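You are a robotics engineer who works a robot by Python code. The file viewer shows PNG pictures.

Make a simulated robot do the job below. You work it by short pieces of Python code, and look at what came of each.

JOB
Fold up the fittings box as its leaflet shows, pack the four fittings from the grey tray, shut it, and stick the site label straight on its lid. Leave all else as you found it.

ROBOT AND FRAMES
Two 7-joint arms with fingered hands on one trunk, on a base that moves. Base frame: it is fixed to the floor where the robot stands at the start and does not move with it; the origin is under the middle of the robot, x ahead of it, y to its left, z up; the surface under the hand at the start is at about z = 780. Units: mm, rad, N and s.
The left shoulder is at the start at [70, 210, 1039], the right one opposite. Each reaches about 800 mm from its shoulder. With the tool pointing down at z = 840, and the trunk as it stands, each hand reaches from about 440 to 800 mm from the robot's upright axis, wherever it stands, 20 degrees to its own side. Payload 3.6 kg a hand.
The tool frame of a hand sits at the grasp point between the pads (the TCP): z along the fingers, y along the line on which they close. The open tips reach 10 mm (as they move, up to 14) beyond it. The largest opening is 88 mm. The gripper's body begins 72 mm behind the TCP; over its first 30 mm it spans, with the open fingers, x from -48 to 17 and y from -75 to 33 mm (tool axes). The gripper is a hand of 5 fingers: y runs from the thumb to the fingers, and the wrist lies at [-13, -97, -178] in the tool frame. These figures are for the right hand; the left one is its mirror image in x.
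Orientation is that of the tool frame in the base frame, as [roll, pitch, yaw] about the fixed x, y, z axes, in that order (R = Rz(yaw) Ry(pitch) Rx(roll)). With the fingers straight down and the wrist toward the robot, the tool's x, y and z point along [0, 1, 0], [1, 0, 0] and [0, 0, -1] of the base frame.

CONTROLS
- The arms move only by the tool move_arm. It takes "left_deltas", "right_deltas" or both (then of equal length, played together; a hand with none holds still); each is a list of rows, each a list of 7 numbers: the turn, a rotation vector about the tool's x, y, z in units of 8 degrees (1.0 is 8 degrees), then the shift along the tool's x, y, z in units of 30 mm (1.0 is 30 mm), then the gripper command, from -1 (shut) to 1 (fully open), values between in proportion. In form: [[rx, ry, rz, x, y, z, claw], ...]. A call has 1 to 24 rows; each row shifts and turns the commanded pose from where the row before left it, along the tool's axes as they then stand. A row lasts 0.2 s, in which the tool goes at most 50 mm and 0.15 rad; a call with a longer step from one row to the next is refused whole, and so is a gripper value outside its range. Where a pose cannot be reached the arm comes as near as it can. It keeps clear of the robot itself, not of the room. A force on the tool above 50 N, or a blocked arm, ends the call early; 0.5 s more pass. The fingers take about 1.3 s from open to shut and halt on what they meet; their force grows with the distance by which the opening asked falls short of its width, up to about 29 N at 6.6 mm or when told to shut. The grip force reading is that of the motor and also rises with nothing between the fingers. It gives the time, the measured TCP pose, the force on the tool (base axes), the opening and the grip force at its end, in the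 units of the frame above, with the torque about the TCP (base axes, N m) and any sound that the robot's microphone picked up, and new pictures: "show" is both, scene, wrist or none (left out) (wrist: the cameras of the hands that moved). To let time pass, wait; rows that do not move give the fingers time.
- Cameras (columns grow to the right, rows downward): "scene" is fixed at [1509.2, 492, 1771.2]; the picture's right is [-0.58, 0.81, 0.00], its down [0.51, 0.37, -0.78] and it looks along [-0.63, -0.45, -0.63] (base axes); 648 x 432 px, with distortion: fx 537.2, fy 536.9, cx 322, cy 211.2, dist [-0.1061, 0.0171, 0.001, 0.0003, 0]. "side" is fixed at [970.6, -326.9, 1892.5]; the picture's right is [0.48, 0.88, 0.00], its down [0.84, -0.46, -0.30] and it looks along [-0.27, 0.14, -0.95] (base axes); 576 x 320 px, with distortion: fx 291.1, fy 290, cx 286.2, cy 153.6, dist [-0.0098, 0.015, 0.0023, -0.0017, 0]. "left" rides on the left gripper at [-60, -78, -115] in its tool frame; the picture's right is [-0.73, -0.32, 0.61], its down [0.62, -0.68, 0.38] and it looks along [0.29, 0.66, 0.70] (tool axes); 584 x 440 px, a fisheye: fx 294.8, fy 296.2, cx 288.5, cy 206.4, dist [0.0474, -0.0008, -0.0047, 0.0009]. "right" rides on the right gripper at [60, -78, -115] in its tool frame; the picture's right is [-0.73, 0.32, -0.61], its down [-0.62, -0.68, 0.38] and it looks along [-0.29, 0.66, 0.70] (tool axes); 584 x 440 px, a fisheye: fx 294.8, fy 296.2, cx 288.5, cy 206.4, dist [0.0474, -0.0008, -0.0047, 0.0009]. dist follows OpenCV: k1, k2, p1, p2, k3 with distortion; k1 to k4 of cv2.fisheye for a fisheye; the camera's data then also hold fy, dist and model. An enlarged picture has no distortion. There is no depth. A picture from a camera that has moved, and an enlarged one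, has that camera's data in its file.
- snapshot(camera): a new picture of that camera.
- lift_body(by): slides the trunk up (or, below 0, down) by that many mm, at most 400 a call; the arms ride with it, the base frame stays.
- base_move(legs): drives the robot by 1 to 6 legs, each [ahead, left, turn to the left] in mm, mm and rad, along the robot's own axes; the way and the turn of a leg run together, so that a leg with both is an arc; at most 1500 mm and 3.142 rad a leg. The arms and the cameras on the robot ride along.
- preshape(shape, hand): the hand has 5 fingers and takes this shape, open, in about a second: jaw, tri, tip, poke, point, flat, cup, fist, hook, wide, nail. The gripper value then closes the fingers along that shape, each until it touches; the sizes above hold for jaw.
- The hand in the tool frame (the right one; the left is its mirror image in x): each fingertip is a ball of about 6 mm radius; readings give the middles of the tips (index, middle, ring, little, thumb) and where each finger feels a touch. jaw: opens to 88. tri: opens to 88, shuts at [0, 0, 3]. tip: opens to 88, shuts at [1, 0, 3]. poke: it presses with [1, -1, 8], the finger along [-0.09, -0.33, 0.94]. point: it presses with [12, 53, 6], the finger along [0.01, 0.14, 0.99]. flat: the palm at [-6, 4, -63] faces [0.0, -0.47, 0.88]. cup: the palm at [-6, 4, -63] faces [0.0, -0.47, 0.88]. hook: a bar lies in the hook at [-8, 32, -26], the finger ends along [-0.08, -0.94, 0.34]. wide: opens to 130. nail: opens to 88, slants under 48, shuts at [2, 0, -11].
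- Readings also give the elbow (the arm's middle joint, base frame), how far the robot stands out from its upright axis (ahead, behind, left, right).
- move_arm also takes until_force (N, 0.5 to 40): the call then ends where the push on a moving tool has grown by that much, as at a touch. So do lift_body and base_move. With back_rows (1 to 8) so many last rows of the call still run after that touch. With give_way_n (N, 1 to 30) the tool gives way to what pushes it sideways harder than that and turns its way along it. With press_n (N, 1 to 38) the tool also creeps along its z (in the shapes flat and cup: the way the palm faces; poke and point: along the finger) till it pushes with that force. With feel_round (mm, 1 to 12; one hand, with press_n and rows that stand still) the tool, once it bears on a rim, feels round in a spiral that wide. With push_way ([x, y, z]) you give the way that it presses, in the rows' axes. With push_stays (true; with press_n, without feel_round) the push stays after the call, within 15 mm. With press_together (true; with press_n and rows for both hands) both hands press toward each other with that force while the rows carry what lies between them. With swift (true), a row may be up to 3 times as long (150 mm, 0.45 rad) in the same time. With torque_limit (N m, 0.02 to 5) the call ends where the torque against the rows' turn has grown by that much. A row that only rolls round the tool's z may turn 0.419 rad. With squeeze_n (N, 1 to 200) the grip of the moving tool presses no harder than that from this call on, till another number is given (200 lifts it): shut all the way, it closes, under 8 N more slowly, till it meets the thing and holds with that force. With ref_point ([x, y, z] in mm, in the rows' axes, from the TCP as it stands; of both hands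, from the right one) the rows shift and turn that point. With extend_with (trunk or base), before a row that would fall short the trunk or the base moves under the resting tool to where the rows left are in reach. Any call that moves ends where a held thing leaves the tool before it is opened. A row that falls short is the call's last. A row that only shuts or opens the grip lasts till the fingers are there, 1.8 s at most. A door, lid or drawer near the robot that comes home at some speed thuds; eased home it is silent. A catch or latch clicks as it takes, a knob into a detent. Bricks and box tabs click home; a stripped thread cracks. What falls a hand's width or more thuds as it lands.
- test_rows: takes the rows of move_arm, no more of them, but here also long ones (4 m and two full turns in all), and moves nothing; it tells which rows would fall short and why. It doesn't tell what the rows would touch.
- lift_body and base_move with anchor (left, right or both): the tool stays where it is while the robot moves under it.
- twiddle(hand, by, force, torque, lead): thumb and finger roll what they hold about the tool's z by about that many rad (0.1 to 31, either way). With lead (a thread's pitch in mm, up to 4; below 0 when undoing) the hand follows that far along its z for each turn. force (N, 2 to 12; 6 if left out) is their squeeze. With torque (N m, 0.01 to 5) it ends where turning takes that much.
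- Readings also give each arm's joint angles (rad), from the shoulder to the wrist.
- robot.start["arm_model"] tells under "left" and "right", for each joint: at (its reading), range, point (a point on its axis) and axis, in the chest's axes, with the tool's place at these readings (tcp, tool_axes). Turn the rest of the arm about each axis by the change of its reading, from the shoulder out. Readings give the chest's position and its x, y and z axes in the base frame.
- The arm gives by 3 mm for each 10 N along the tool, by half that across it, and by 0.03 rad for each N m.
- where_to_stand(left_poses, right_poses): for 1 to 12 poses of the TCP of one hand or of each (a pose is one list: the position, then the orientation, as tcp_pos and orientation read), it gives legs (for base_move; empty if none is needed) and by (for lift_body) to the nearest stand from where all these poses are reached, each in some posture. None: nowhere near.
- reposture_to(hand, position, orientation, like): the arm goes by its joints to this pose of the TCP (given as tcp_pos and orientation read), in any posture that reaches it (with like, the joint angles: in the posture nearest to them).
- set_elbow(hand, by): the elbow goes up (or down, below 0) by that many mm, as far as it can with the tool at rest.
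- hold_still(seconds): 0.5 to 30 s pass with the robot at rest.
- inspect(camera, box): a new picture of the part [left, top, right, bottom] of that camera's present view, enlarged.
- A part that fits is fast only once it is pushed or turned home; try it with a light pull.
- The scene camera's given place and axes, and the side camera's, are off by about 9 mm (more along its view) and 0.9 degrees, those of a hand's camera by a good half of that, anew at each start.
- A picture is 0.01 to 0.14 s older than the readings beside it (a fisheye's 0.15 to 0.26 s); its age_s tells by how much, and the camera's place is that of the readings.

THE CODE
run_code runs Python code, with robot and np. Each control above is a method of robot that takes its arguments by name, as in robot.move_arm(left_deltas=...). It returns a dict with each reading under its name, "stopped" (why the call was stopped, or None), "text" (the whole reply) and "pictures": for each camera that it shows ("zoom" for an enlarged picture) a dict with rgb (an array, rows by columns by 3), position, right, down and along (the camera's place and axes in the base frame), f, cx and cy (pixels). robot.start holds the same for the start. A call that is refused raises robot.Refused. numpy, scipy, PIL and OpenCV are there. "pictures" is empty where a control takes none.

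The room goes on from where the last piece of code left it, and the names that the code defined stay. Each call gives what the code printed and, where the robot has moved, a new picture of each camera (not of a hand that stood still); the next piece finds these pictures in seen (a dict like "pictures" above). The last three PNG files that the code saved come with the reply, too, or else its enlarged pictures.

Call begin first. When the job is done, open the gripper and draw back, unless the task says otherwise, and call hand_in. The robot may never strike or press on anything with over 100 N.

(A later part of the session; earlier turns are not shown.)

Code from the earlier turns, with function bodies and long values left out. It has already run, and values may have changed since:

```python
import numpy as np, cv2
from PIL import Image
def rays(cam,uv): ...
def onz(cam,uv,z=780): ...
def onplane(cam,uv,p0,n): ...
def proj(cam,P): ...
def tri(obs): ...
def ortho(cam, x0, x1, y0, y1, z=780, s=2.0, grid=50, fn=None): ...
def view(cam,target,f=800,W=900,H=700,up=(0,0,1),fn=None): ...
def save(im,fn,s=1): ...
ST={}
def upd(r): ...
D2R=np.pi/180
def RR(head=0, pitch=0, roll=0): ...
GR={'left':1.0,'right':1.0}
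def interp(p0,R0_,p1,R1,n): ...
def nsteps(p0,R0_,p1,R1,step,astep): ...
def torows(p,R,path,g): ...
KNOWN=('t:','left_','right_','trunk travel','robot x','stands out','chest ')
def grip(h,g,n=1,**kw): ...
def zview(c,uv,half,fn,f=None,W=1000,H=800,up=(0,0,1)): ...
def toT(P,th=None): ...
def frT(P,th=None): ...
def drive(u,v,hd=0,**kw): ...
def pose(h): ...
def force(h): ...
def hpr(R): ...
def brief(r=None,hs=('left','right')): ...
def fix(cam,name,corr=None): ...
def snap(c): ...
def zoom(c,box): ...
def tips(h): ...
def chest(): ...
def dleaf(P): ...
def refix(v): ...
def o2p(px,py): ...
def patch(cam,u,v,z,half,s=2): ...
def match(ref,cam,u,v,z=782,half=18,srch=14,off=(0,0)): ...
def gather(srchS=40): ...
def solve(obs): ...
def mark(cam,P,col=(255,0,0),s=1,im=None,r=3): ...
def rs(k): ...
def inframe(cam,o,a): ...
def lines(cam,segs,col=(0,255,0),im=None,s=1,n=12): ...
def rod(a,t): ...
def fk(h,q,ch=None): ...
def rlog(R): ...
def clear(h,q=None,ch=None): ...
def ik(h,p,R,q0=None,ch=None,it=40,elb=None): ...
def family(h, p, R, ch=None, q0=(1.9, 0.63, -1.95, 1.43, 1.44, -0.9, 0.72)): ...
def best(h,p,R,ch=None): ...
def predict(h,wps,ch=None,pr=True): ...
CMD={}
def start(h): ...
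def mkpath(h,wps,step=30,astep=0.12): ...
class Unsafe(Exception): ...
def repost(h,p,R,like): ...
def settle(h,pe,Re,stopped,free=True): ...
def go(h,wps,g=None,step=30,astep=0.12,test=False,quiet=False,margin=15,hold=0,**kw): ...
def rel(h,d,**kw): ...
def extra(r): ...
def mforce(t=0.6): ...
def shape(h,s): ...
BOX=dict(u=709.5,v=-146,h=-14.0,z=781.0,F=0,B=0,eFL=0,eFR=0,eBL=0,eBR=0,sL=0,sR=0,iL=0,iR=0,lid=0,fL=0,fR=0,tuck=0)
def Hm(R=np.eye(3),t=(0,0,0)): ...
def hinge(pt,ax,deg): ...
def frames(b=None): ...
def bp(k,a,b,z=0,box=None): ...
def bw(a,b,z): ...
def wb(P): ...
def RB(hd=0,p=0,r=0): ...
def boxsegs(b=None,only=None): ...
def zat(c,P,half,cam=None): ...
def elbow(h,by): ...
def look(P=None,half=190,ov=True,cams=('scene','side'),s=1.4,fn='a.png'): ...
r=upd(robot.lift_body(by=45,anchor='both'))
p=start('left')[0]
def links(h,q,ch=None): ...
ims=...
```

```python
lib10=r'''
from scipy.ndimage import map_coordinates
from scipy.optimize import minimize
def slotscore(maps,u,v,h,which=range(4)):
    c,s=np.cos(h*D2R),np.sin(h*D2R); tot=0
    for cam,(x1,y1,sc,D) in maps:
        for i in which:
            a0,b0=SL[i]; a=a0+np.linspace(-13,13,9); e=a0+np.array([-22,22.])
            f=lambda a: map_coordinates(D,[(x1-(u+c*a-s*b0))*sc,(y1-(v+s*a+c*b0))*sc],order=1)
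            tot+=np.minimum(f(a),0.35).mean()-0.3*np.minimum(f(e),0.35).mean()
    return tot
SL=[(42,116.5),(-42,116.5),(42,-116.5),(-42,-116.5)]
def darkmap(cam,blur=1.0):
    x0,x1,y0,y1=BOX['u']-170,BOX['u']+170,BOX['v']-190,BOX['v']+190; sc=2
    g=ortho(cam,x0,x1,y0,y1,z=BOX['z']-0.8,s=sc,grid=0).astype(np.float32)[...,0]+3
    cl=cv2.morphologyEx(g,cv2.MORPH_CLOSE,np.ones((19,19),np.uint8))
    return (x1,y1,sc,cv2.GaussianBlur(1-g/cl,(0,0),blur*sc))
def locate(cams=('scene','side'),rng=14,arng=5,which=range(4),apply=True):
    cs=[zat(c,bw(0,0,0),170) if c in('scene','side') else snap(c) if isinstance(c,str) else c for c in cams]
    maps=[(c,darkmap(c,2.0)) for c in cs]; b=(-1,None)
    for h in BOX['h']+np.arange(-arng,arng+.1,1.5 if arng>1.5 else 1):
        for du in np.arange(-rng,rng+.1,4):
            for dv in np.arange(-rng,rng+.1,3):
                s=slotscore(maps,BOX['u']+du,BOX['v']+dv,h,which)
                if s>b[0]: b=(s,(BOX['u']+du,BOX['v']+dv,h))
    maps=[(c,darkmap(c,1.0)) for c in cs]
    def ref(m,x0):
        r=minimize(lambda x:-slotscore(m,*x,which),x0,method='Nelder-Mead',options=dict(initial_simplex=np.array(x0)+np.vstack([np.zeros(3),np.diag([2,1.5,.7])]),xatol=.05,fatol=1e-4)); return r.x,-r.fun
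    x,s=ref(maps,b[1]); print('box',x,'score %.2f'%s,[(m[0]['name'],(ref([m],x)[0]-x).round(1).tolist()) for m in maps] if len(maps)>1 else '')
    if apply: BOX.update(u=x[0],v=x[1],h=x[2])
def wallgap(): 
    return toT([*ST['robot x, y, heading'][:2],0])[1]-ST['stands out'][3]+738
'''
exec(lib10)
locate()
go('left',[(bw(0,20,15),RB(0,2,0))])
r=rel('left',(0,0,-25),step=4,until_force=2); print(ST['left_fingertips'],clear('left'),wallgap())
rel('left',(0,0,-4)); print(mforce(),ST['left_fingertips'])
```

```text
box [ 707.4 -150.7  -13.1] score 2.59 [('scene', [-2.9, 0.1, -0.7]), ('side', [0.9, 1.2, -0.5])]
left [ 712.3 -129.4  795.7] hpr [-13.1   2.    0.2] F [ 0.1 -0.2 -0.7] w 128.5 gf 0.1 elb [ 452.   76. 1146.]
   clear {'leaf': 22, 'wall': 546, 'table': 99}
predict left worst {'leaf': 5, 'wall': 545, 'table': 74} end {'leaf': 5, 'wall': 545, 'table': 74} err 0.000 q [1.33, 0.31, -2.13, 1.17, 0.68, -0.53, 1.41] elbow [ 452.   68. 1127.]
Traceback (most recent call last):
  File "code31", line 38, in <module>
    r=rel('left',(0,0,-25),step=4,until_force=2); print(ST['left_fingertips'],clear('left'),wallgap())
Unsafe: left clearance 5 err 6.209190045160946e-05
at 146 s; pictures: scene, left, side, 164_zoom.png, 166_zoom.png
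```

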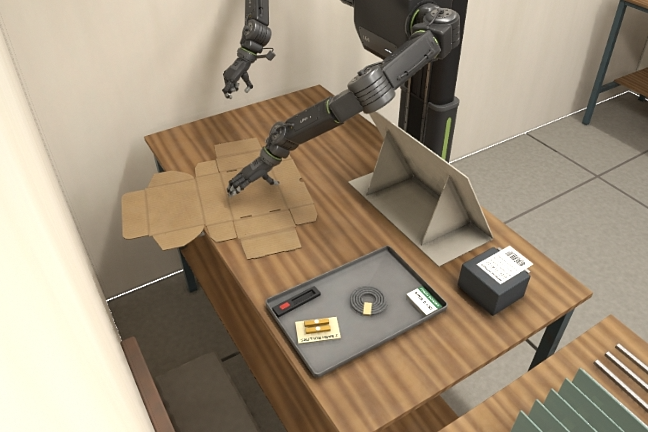

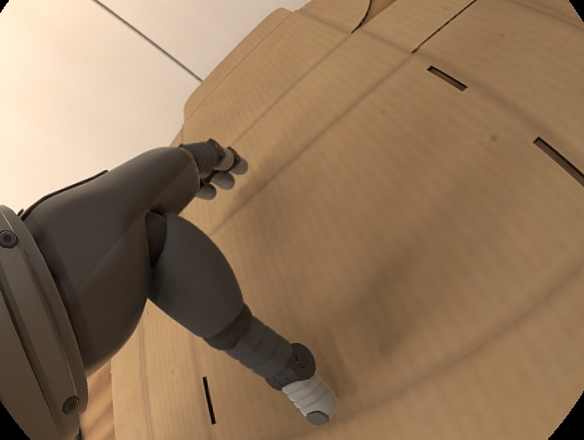

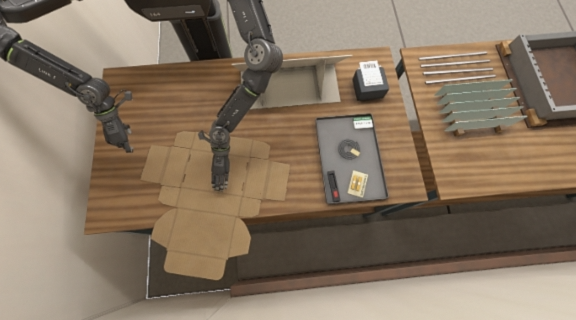

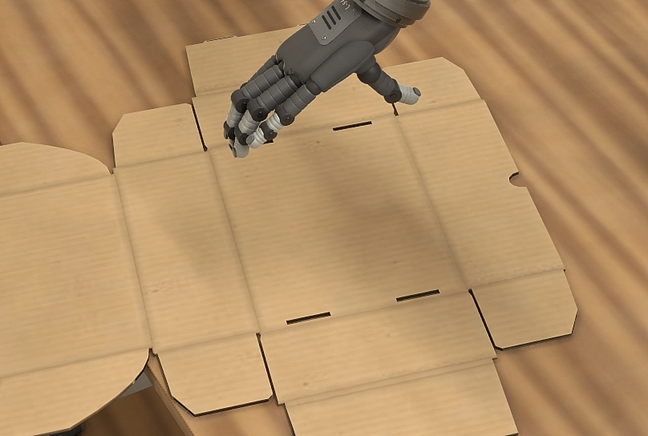

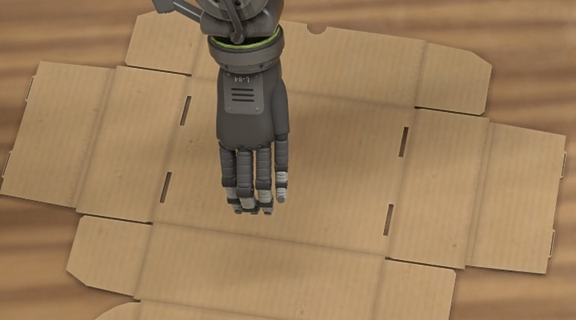

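```python
lib11=r'''
def elbow(h,by,pr=True):
    r=upd(robot.set_elbow(hand=h,by=by))
    if pr: print('  ',h,'elbow ->',toT(ST[h+'_elbow']).round(),clear(h))
_go=go
def predict(h,wps,ch=None,pr=True):
    q=np.array(ST[h+'_joint angles']); worst={}; emax=0
    for p,R in mkpath(h,wps,30,0.15):
        q,e=ik(h,p,R,q,ch); emax=max(e,emax)
        for k,v in clear(h,q,ch).items(): worst[k]=min(worst.get(k,1e9),v)
    if pr: print('predict',h,'worst',worst,'end',clear(h,q,ch),'err %.3f'%emax,'q',np.round(q,2).tolist(),'elbow',fk(h,q,ch)[2][3].round())
    return min(worst.values()),emax
def go(h,wps,auto=True,**kw):
    if auto and not kw.get('test'):
        c,e=predict(h,wps,pr=False)
        if c<42 and ST[h+'_joint angles'][2]>-2.42: elbow(h,60,pr=False)
    r=_go(h,wps,**kw)
    if wallgap()<20: print('   WALLGAP',wallgap())
    return r
'''
exec(lib11)
r=rel('left',(0,0,-25),step=4,until_force=2); print(ST['left_fingertips'],clear('left'),wallgap())
rel('left',(0,0,-4)); print(mforce(),ST['left_fingertips'])
```

```text
>> stopped in row 7 (left hand): the force on the tool changed by as much as was asked; the commanded pose now lies on the row's line, as far along as the tool got
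  >> left_touch [None, None, None, None, [-0.1, -71.3, -7.4]]
STOPPED: stopped in row 7 (left hand): the force on the tool changed by as much as was asked; the commanded pose now lies on the row's line, as far along as the tool got
left [ 712.2 -131.   777.1] hpr [-13.1   2.    0.2] F [0.5 0.1 2.3] w 128.6 gf 0.1 elb [ 460.   46. 1162.]
   err [ 0.2 -0.3  5. ] ang 0.1
[[-5.0, 70.9, -11.9], [9.2, 70.4, -10.8], [23.1, 71.7, -14.4], [37.4, 64.6, -31.0], [-1.0, -70.4, -12.9]] {'leaf': 46, 'wall': 546, 'table': 81} 22.404782090826302
  >> left_touch [None, None, None, None, [0.4, -72.5, -8.6]]
left [ 710.7 -131.   776.4] hpr [-13.    1.5   0.1] F [ 2.3 -1.   5.3] w 129.0 gf 0.0 elb [ 466.   27. 1175.]
   err [-1.5 -0.   3.3] ang 0.5
{'left': array([ 1.3, -0.9,  5.2]), 'right': array([ 0.2,  0.1, -0.1])} [[-5.0, 70.9, -11.9], [9.2, 70.4, -10.8], [23.1, 71.7, -14.4], [37.9, 65.0, -31.8], [0.1, -70.5, -14.3]]
at 151 s; pictures: scene, left, side
```

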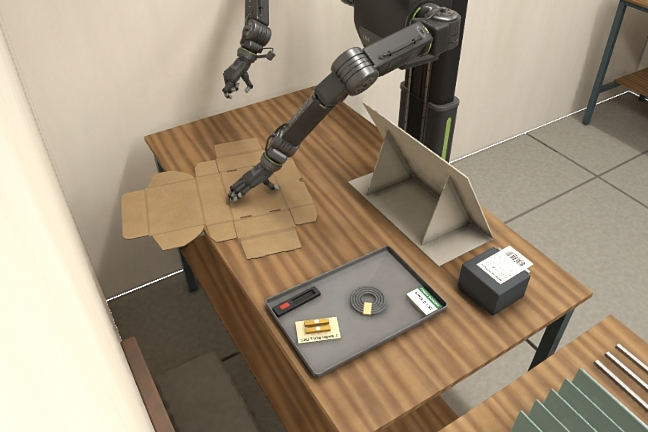

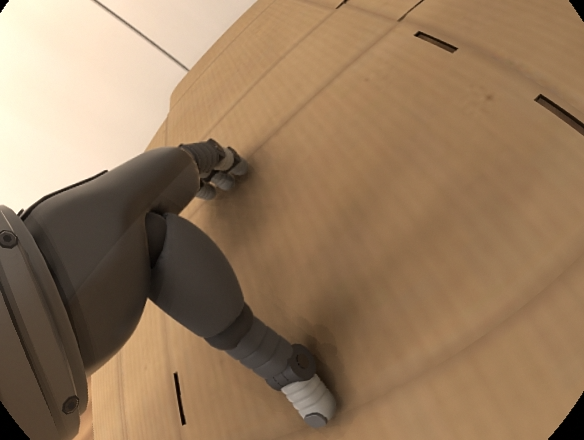

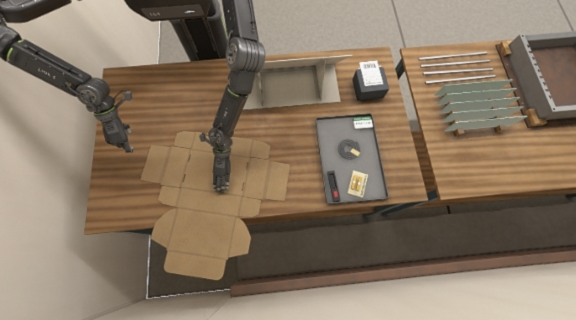

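```python
p=start('left')[0]
go('left',[([p[0],p[1],772],RB(0,-1.0,0))],step=5); print(mforce())
def dragto(h,u,v,hd,step=10,**kw):
    p,R=start(h); Rz=rod([0,0,1],(hd-BOX['h'])*D2R); c=np.array([BOX['u'],BOX['v'],0])
    r=go(h,[(Rz@(p-c)+[u,v,0],Rz@R)],step=step,astep=0.03,**kw); BOX.update(u=u,v=v,h=hd); return r
dragto('left',690,-190,-7); print(mforce()); locate(rng=30,arng=7)
```

```text
>> left_touch [[-4.6, 71.1, -6.7], [8.5, 76.1, -7.3], None, None, [0.3, -70.0, -5.8]]
left [ 713.7 -130.4  775.2] hpr [-13.1  -0.1  -0.1] F [-3.   0.2  7.2] w 129.1 gf 0.0 elb [ 466.   25. 1173.]
   err [1.5 0.6 3.2] ang 0.9
{'left': array([-3.3,  0.3,  7.7]), 'right': array([-0.2, -0.3, -0.1])}
  >> left_touch [None, [9.2, 75.2, -7.4], None, None, [1.3, -71.0, -6.8]]
left [ 695.3 -166.6  775.9] hpr [-6.6  0.  -0.1] F [3.  2.1 6.8] w 129.6 gf 0.0 elb [ 462.   22. 1159.]
   err [2.7 3.4 3.9] ang 1.1
{'left': array([1.9, 2.6, 7.7]), 'right': array([-0. , -0.3,  0.2])}
box [ 684.2 -158.3   -0.9] score 0.70 [('scene', [-5.8, -1.5, 2.0]), ('side', [4.2, 2.9, -2.4])]
at 155 s; pictures: scene, left, side, 180_zoom.png, 182_zoom.png
```

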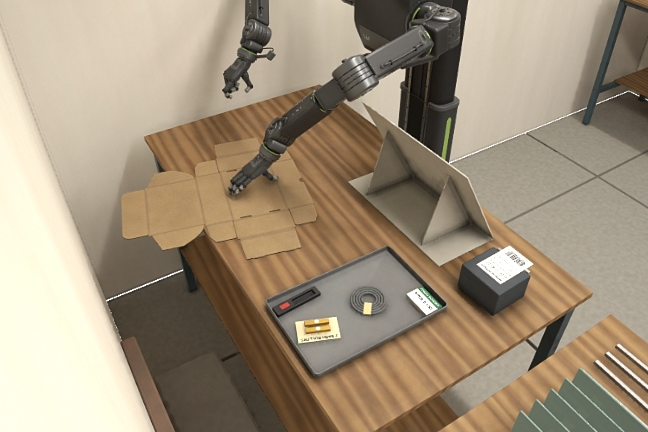

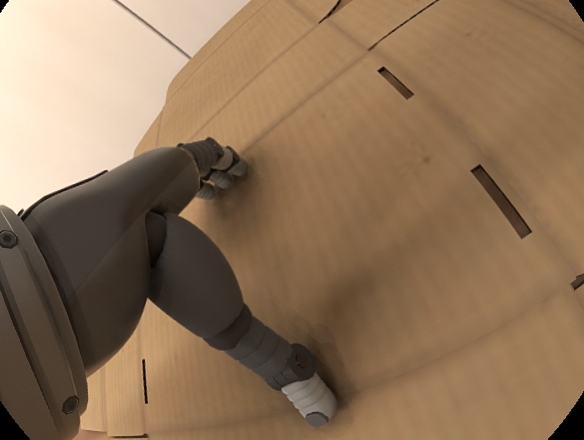

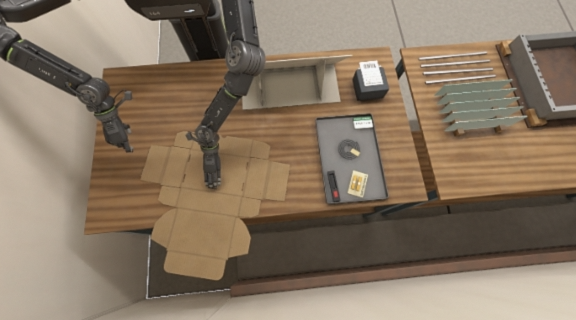

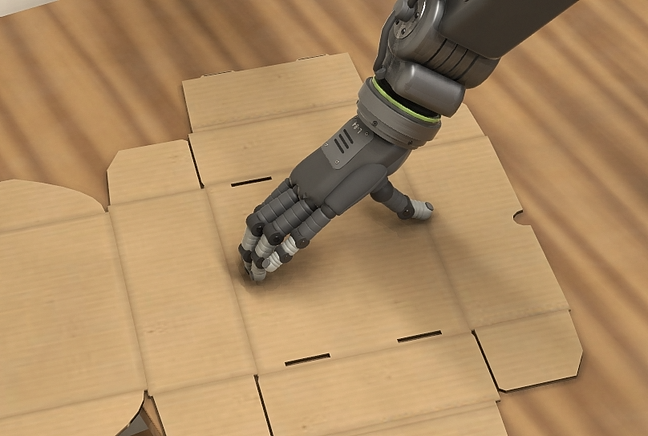

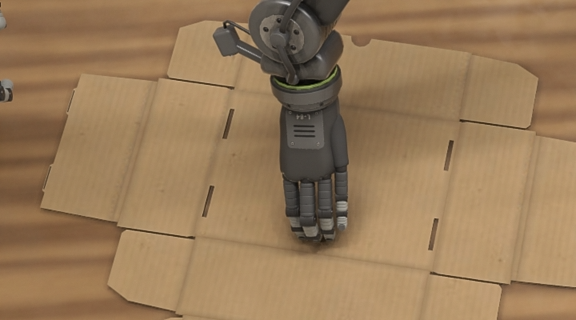

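```python
BOX.update(u=707.4,v=-150.7,h=-13.1)
rel('left',(0,0,90)); locate(cams=('scene','side','left'))
shape('left','jaw'); grip('left',-0.75)
go('right',[(bw(-205,-100,120),RB(10,0,0))])
go('right',[(bw(-205,-100,12),RB(10,0,0))])
r=rel('right',(0,0,-25),step=3,until_force=2); print(ST['right_fingertips'],clear('right'),wallgap())
save(zat('scene',pose('right')[0]+[0,0,20],55),'a.png',1.4)
save(zoom('right',[230,180,370,390]),'b.png',1.4)
```

```text
left [ 692.  -168.8  862.6] hpr [-7.  -1.  -0.3] F [-0.3 -0.5  0.2] w 128.8 gf 0.0 elb [ 464.   62. 1200.]
box [ 708.2 -151.2  -13.2] score 3.66 [('scene', [-1.3, -0.2, -0.4]), ('side', [0.1, 1.1, -0.1]), ('left', [-0.9, -0.8, -0.2])]
right [ 487.1 -199.   901.6] hpr [-3.2  0.  -0.1] F [ 0.6  0.6 -0.3] w 48.4 gf 0.1 elb [ 471. -428. 1252.]
right [ 487.2 -201.   795.5] hpr [-3.1 -0.1 -0.1] F [1.  0.5 0.4] w 48.4 gf 0.0 elb [ 471. -409. 1173.]
  >> stopped in row 9 (right hand): the force on the tool changed by as much as was asked; the commanded pose now lies on the row's line, as far along as the tool got
STOPPED: stopped in row 9 (right hand): the force on the tool changed by as much as was asked; the commanded pose now lies on the row's line, as far along as the tool got
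right [ 486.3 -201.1  776.7] hpr [-3.1 -0.1 -0.1] F [ 0.3  0.3 -0.1] w 48.4 gf 0.0 elb [ 464. -415. 1146.]
   err [0.1 0.4 6.9] ang 0.1
[[0.2, 30.5, -10.7], [-7.4, -2.7, -38.6], [-21.2, -6.0, -46.2], [-30.3, -6.5, -52.5], [0.5, -30.9, -11.3]] {'leaf': 108, 'wall': 243, 'table': 82} 242.4047820908263
at 166 s; pictures: scene, right, left, side, a.png, b.png
```

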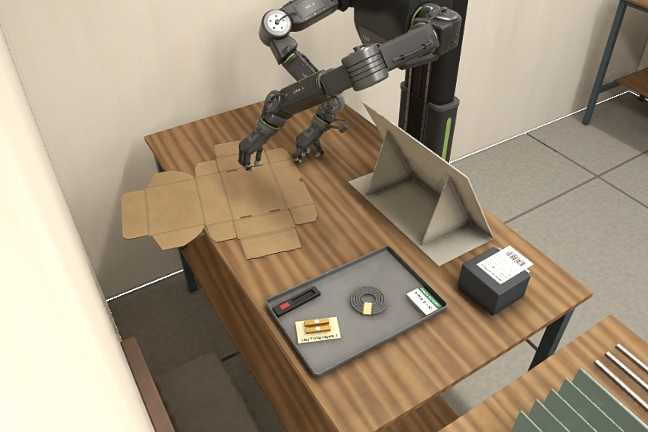

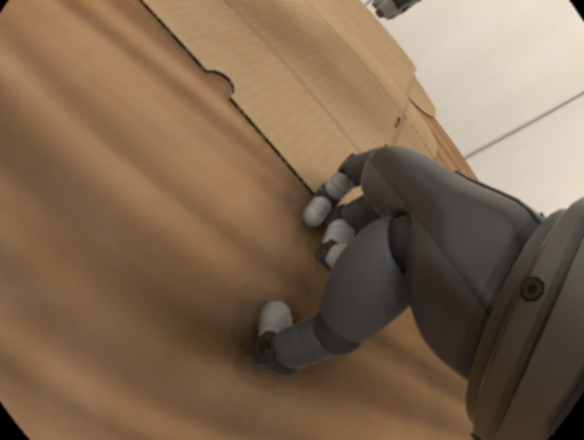

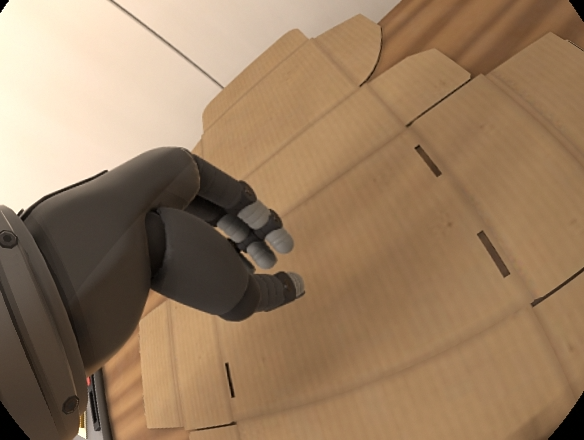

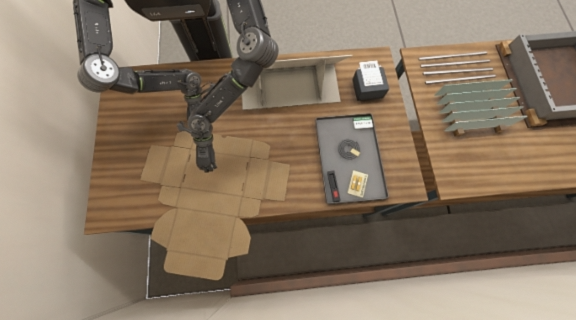

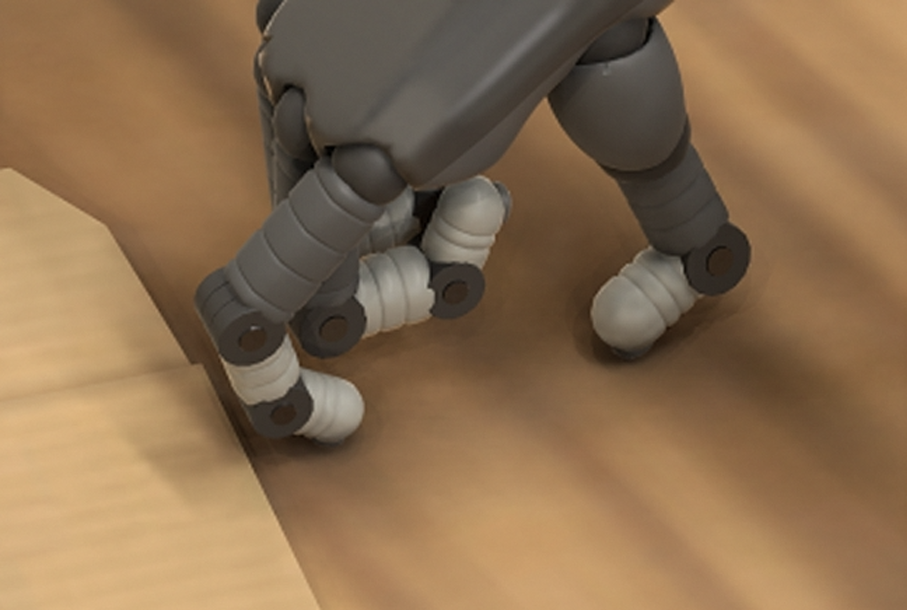

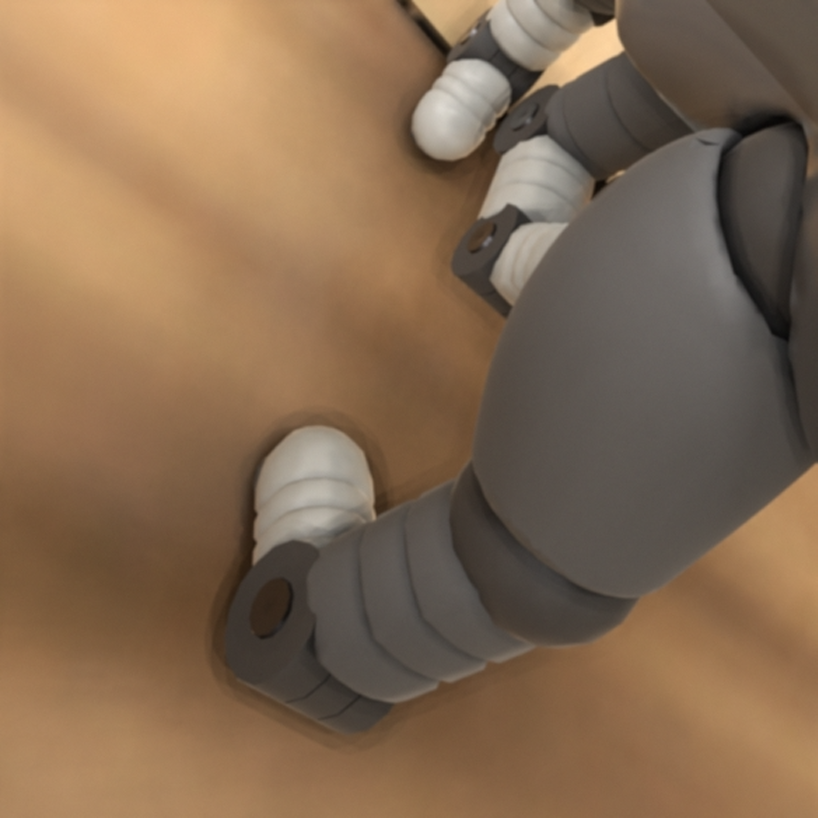

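```python
rel('right',(0,0,15))
go('left',[(bw(15,55,25),RB(-20,0,0))])
r=rel('left',(0,0,-25),step=4,until_force=3); rel('left',(0,0,-4)); print(mforce())
go('right',[(bw(-140,-95,12),RB(5,5,0))])
r=rel('right',(0,0,-22),step=3,until_force=2); rel('right',(0,0,-1.5),hold=2); print(mforce(),wb(tips('right')))
save(zat('scene',pose('right')[0]+[0,0,10],50),'a.png',1.4)
save(zoom('right',[230,180,370,390]),'b.png',1.2)
```

```text
right [ 486.2 -201.5  790.9] hpr [-3.1  0.  -0.1] F [-0.2 -0.6 -0.2] w 48.4 gf 0.0 elb [ 468. -421. 1153.]
left [736.1 -99.  806.7] hpr [-33.2   0.2  -0.4] F [-0.5 -0.2  0.7] w 11.0 gf 0.0 elb [ 455.   77. 1165.]
  >> stopped in row 6 (left hand): the force on the tool changed by as much as was asked; the commanded pose now lies on the row's line, as far along as the tool got
  >> left_touch [None, None, None, None, [-3.7, -14.7, 9.9]]
STOPPED: stopped in row 6 (left hand): the force on the tool changed by as much as was asked; the commanded pose now lies on the row's line, as far along as the tool got
left [ 734.3 -100.7  793.9] hpr [-33.2   0.2  -0.4] F [0.6 0.5 1.6] w 11.0 gf 0.1 elb [ 459.   64. 1162.]
   err [-1.2 -0.2 11.6] ang 0.3
  >> left_touch [None, [6.1, 10.0, 10.0], None, None, [-2.4, -14.9, 10.7]]
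left [ 733.4 -100.4  792.5] hpr [-33.2   0.3  -0.3] F [0.5 0.6 7.8] w 12.3 gf 0.0 elb [ 461.   59. 1171.]
{'left': array([-0.3,  0.7,  8.6]), 'right': array([-0. ,  0.2, -0. ])}
  >> left_touch [[-4.5, 4.8, 4.5], None, None, None, None]
right [ 550.5 -211.3  795.9] hpr [-8.1  5.   0.2] F [0.4 0.2 0. ] w 48.4 gf 0.0 elb [ 469. -429. 1155.]
  >> stopped in row 8 (right hand): the force on the tool changed by as much as was asked; the commanded pose now lies on the row's line, as far along as the tool got
  >> left_touch [None, None, None, None, [-2.8, -18.8, 11.0]]
  >> right_touch [None, None, None, None, [-2.3, -28.1, -4.4]]
STOPPED: stopped in row 8 (right hand): the force on the tool changed by as much as was asked; the commanded pose now lies on the row's line, as far along as the tool got
right [ 550.3 -210.3  778.7] hpr [-8.1  5.   0.2] F [-0.6  0.5  1.2] w 48.4 gf 0.0 elb [ 467. -433. 1133.]
   err [-0.   1.3  5.9] ang 0.2
  >> left_touch [[-9.1, 12.3, 9.9], None, None, None, None]
  >> right_touch [None, None, None, None, [-2.7, -26.6, -4.1]]
right [ 547.8 -210.6  778. ] hpr [-8.1  5.   0.2] F [0.2 0.5 5.5] w 48.5 gf 0.2 elb [ 467. -433. 1133.]
{'left': array([ 0. , -0.1,  1.2]), 'right': array([0.6, 0.9, 4.4])} [[-113.1  -91.8    8.8]
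 [-147.8 -102.7   33.7]
 [-150.4 -116.9   40.9]
 [-150.6 -126.1   47.1]
 [-174.1  -97.1    4.1]]
at 180 s; pictures: scene, right, left, side, a.png, b.png
```

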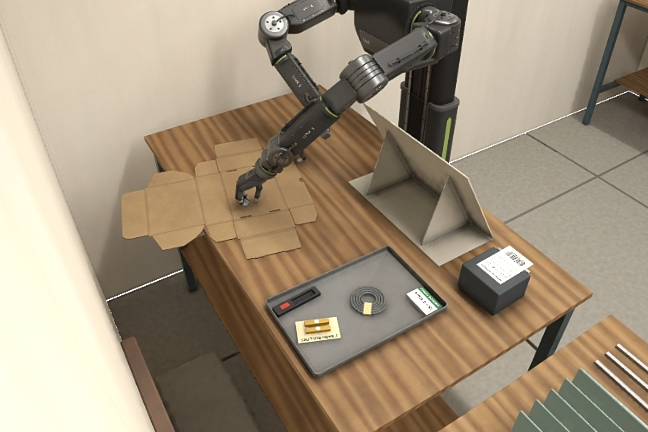

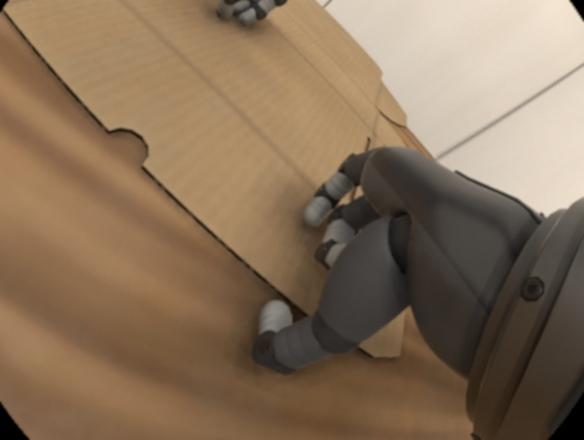

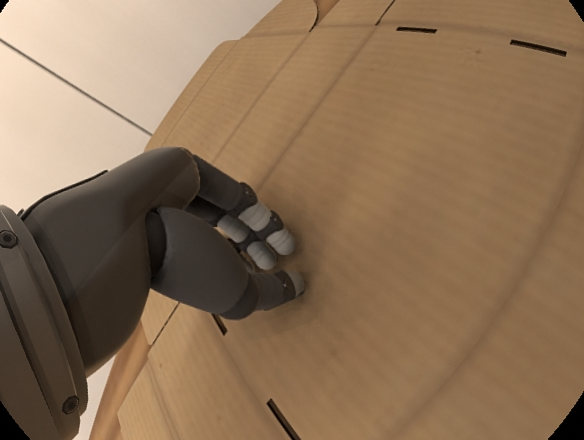

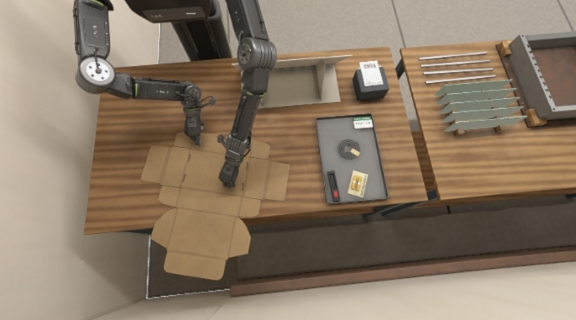

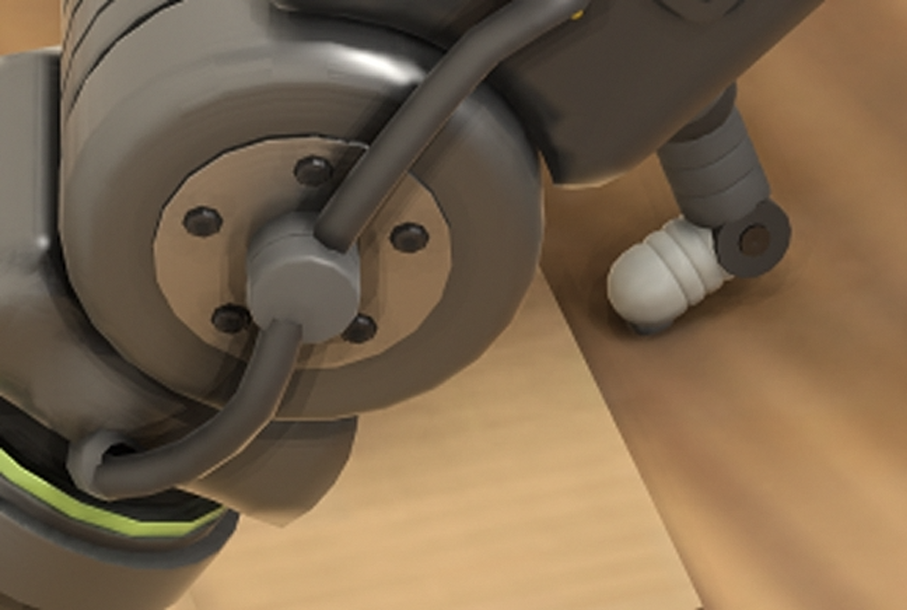

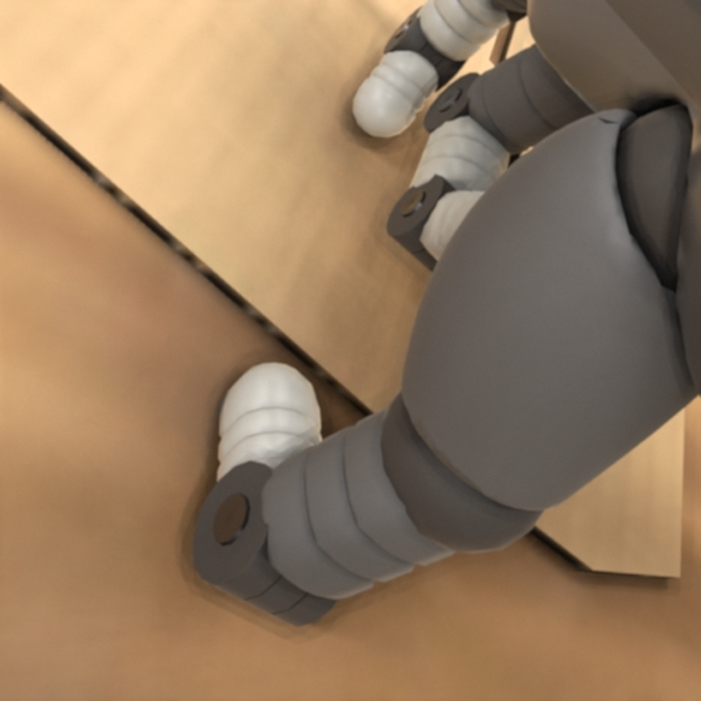

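```python
def holdn(h,n,rows=6,**kw):
    r=upd(robot.move_arm(**{h+'_deltas':[[0,0,0,0,0,0,GR[h]]]*rows},press_n=n,push_stays=True,**kw)); extra(r); CMD[h]=pose(h); brief(r,[h]); return r
def extra(r):
    for l in r['text'].split('\n'):
        if l and not l.startswith(KNOWN) and 'joints allow a turn' not in l and not l.startswith('stopped in row'): print('  >>',l)
    for k in r:
        if k not in robot.start and 'joints allow' not in k and 'mean force' not in k and 'touch' not in k and k.startswith(('left_','right_')): print('  >>',k,r[k])
    for h in('left','right'): ST[h+'_touch']=r.get(h+'_touch')
def touch(h):
    t=ST.get(h+'_touch'); p,R=pose(h)
    return {n:wb(p+R@np.array(x)).round(1).tolist() for n,x in zip('IMRLT',t) if x is not None} if t else {}
def bdir(a,b,z): return frames()['bot'][:3,:3]@np.array([a,b,z],float)
holdn('left',10)
for i in range(9):
    rel('right',bdir(2,0,0),quiet=True); t=touch('right'); f=mforce(); print(i,wb(tips('right')[4]),f['right'],f['left'],t)
save(zat('scene',tips('right')[4],40),'a.png',1.4)
save(zoom('right',[230,180,370,390]),'b.png',1.2)
```

```text
>> left_still pressing with 10
left [737.3 -99.5 792.3] hpr [-33.2   0.3  -0.3] F [-0.1  0.6 10.2] w 12.6 gf 0.1 elb [ 462.   61. 1169.]
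  >> left_still pressing with 10
0 [-172.   -98.     5.9] [-0.9  0.6  4.3] [-0.9  0.3 10. ] {'T': [-167.5, -100.4, -1.7]}
  >> left_still pressing with 10
1 [-168.4  -95.8    4.8] [-1.1  0.5  3. ] [-0.8  0.8 10. ] {'T': [-164.7, -99.6, -2.9]}
  >> left_still pressing with 10
2 [-167.5  -96.5    3.9] [-0.8  0.7  3.6] [-0.9  0.3 10.5] {'T': [-163.8, -100.4, -4.6]}
  >> left_still pressing with 10
3 [-163.4  -96.9    4.9] [-0.9  0.9  3.1] [-0.5  0.8  9.5] {'T': [-161.0, -99.4, -2.3]}
  >> left_still pressing with 10
4 [-164.   -97.6    4.8] [-1. -1.  4.] [-0.6  1.3  9.4] {'T': [-159.8, -99.9, -2.3]}
  >> left_still pressing with 10
5 [-162.8  -98.3    4.8] [-1.7  0.2  6.5] [-0.7  0.9 10.4] {'T': [-158.6, -100.2, -1.7]}
  >> left_still pressing with 10
6 [-161.4  -94.7    4.5] [-4.4  0.4  5. ] [-0.2  1.2  9.5] {'T': [-157.1, -96.2, -1.8]}
  >> left_still pressing with 10
7 [-156.3  -97.6    4.1] [-3.5  0.4  4.4] [ 0.9  0.4 10.4] {'T': [-152.5, -99.7, -1.7]}
  >> left_still pressing with 10
8 [-155.6  -97.6    5.2] [-4.8  1.4  4.4] [ 1.8 -0.5 10.3] {'T': [-152.1, -98.7, -0.9]}
at 193 s; pictures: scene, right, side, a.png, b.png
```

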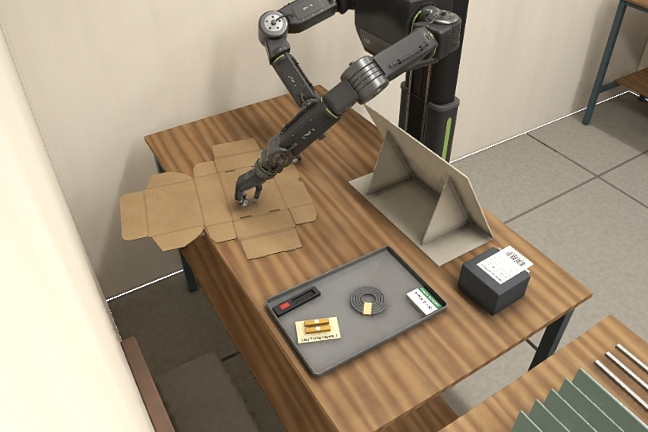

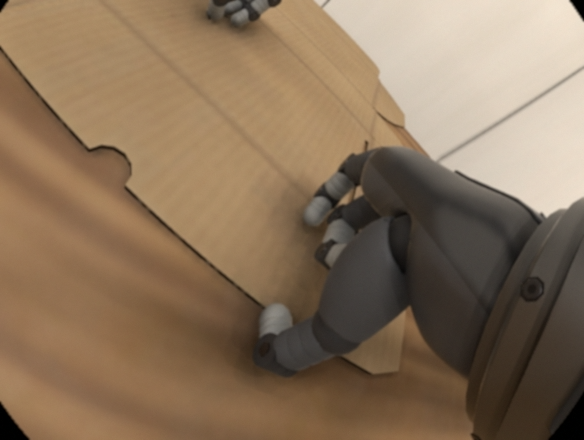

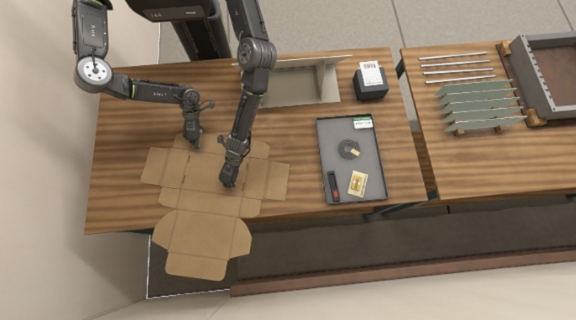

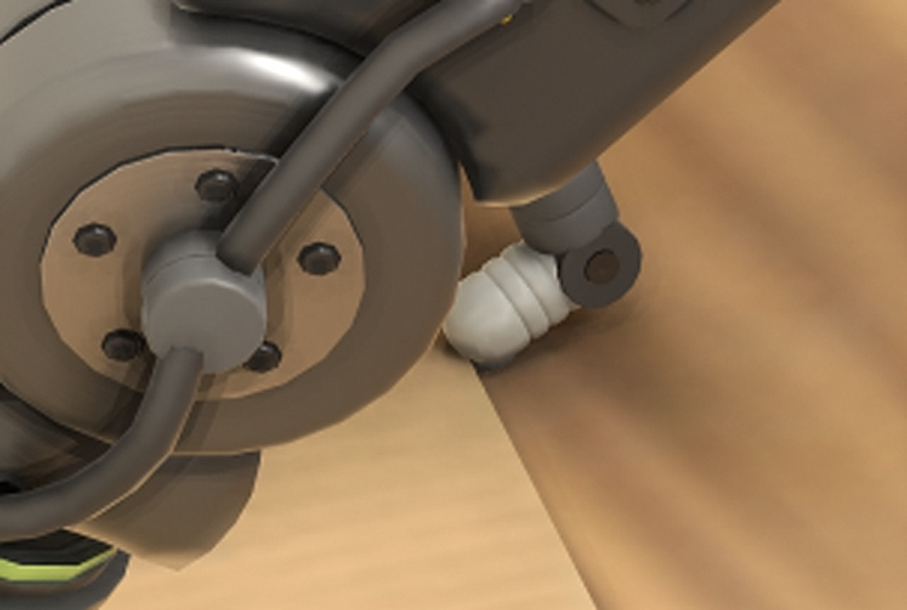

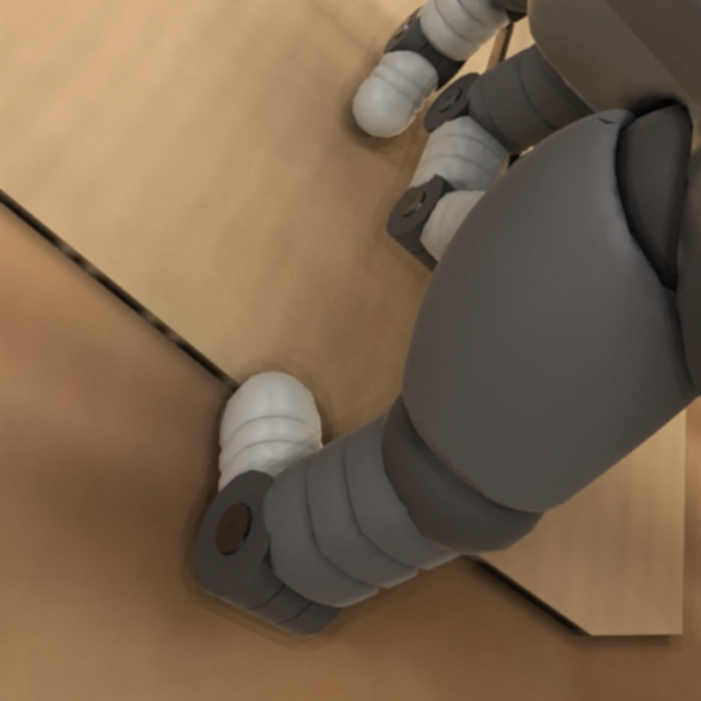

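```python
for i in range(4):
    rel('right',bdir(0.5,0,2.5),quiet=True); t=touch('right'); f=mforce(); print(i,wb(tips('right')[4]),f['right'],f['left'],t)
save(zat('scene',tips('right')[4],40),'a.png',1.4)
save(zoom('right',[230,180,370,390]),'b.png',1.2)
```

```text
>> left_still pressing with 10
0 [-152.1 -100.5    5.9] [-3.7  0.3 -0.2] [ 2.7 -0.5 10. ] {'T': [-149.8, -100.8, -0.2]}
  >> left_still pressing with 10
1 [-153.5  -97.6    8.1] [-0.  -0.2  0. ] [ 2.4 -0.6 10.1] {}
  >> left_still pressing with 10
2 [-152.3  -95.6   10.2] [ 0.1 -0.4  0.5] [ 2.4 -0.3 10.6] {}
  >> left_still pressing with 10
3 [-151.1  -98.    14.1] [ 0.   0.2 -0.1] [ 2.  -0.2 10.9] {}
at 199 s; pictures: scene, right, side, a.png, b.png
```

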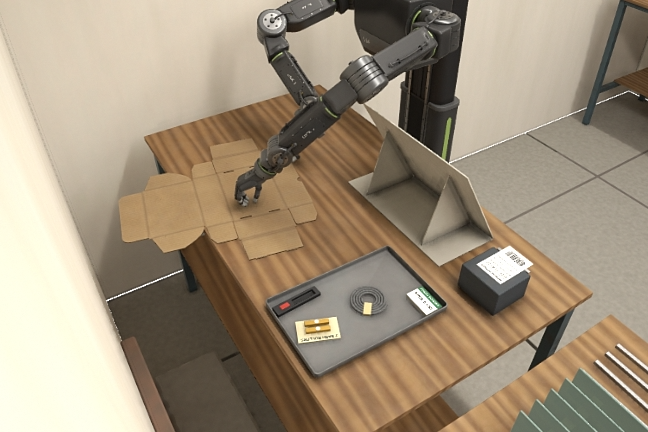

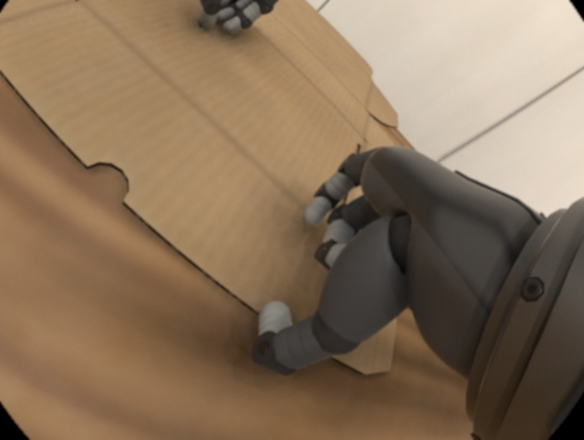

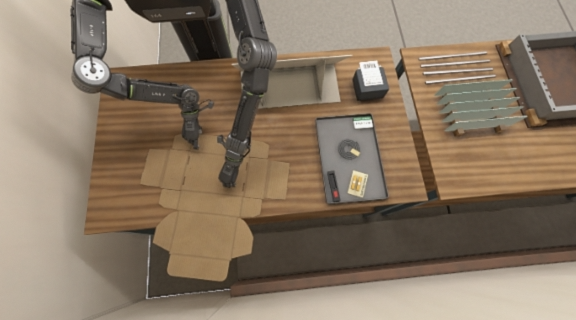

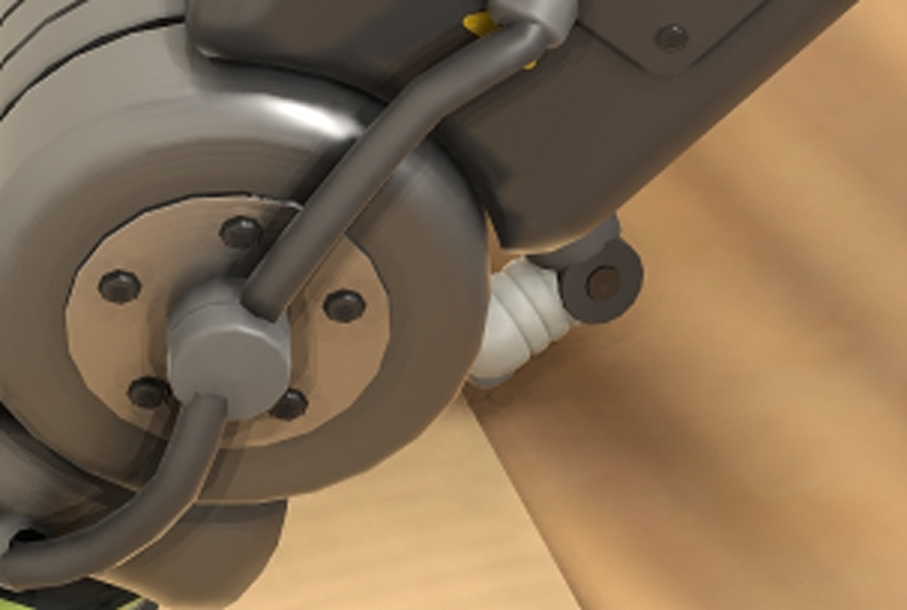

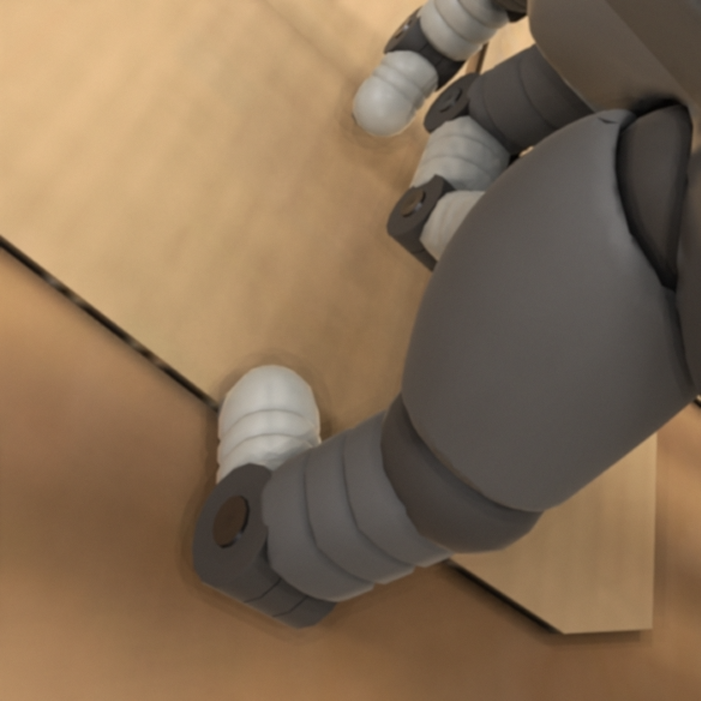

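```python
go('right',[(bw(-190,-100,70),RB(10,0,0))],quiet=True)
rel('left',(0,0,30),quiet=True); locate(cams=('scene','side','left','right'),rng=10,arng=5)
shape('right','point'); grip('left',0.6)
go('left',[(bw(25,10,30),RB(-50,1,0))])
r=rel('left',(0,0,-30),step=4,until_force=3); holdn('left',14); print(touch('left'))
print(ST['right_fingertips'])
def tipto(h,P,R,i=0): return (np.array(P)-R@np.array(ST[h+'_fingertips'][i]),R)
go('right',[tipto('right',bw(-175,-45,20),RB(12,0,0))],test=True)
```

```text
>> left_still pressing with 10
box [ 713.8 -151.6  -11.1] score 3.83 [('scene', [-3.1, -3.2, 1.2]), ('side', [1.4, 0.2, -0.0]), ('left', [3.6, 1.2, 0.9]), ('right', [-0.8, 1.1, -0.7])]
Traceback (most recent call last):
  File "code38", line 5, in <module>
    go('left',[(bw(25,10,30),RB(-50,1,0))])
    ~~^^^^^^^^^^^^^^^^^^^^^^^^^^^^^^^^^^^^^
Unsafe: left clearance -12 err 0.0009519514309029635
at 204 s; pictures: scene, right, left, side, 254_zoom.png, 256_zoom.png
```

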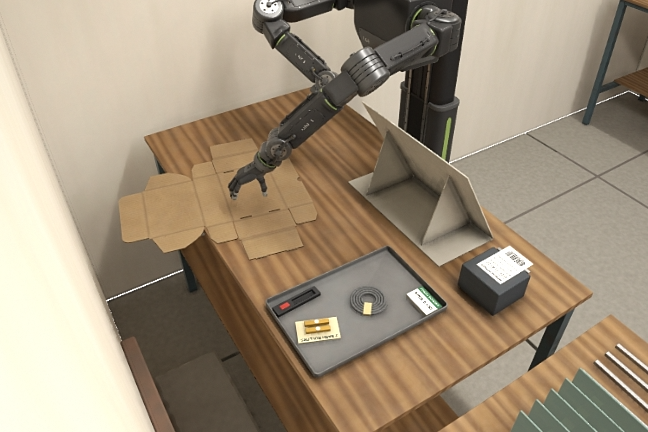

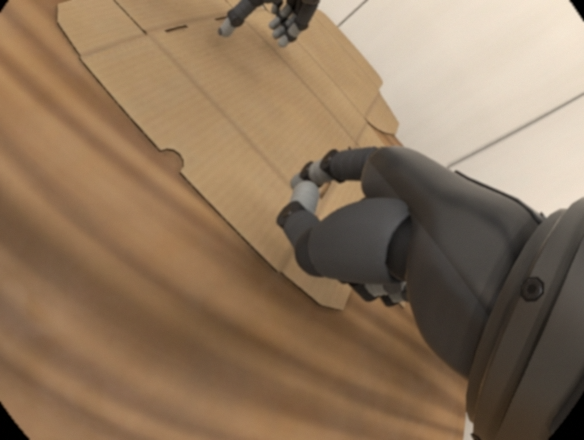

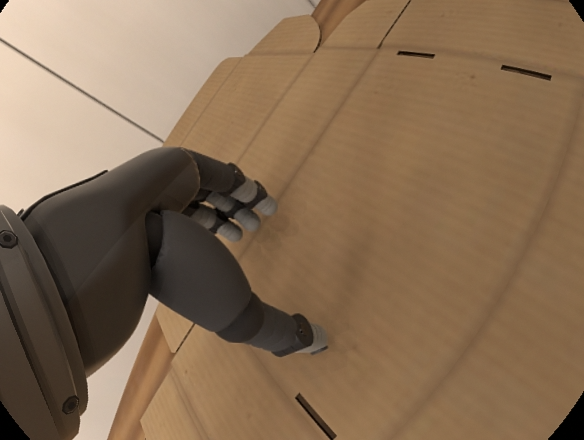

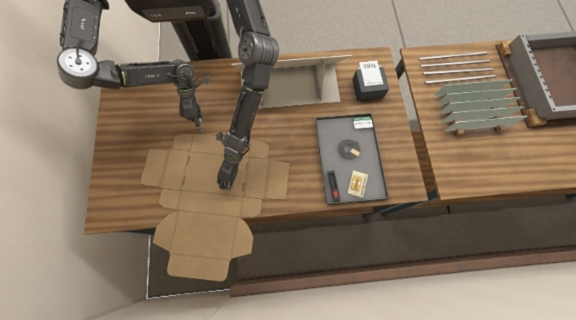

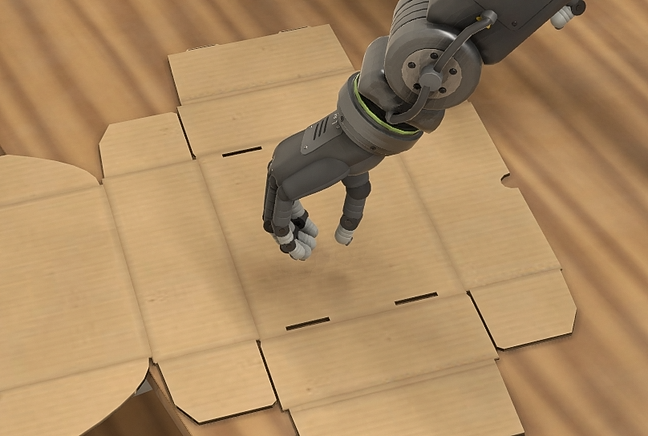

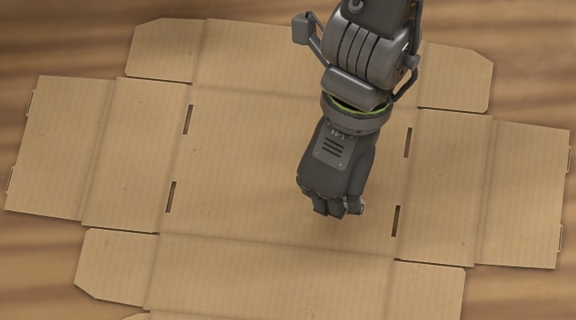

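```python
go('left',[(bw(5,5,30),RB(-20,0.5,0))])
r=rel('left',(0,0,-30),step=4,until_force=3); holdn('left',14); print(touch('left'))
print(ST['right_fingertips'])
def tipto(h,P,R,i=0): return (np.array(P)-R@np.array(ST[h+'_fingertips'][i]),R)
go('right',[tipto('right',bw(-175,-40,20),RB(15,0,0))],test=True)
```

```text
left [ 717.6 -148.1  809.9] hpr [-31.1   0.7  -0.1] F [ 0.7  0.4 -0.5] w 70.7 gf 0.2 elb [ 465.   43. 1185.]
STOPPED: stopped in row 7 (left hand): the force on the tool changed by as much as was asked; the commanded pose now lies on the row's line, as far along as the tool got
left [ 719.3 -149.2  792.1] hpr [-31.1   0.7  -0.2] F [-0.1 -0.   1.7] w 70.7 gf 0.1 elb [ 459.   50. 1155.]
   err [ 0.1 -1.4 10.2] ang 0.2
   clear {'leaf': 37, 'wall': 558, 'table': 97}
  >> left_still pressing with 14
left [ 719.2 -150.3  791.8] hpr [-31.    1.3   0.1] F [-1.2  0.  14.2] w 68.6 gf 0.0 elb [ 460.   49. 1153.]
{'M': [47.4, -4.2, 0.4], 'T': [-40.3, 15.6, 0.6]}
[[11.8, 52.7, 0.4], [-8.1, -6.4, -48.0], [-22.0, -8.2, -52.0], [-30.7, -8.3, -55.5], [14.7, 25.7, -22.8]]
predict right worst {'leaf': 81, 'wall': 222, 'table': 107} end {'leaf': 81, 'wall': 243, 'table': 107} err 0.000 q [1.4, 0.07, -2.24, 1.9, 0.53, -1.33, 2.2] elbow [ 468. -419. 1147.]
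['every row is in reach']
at 209 s; pictures: scene, left, side
```

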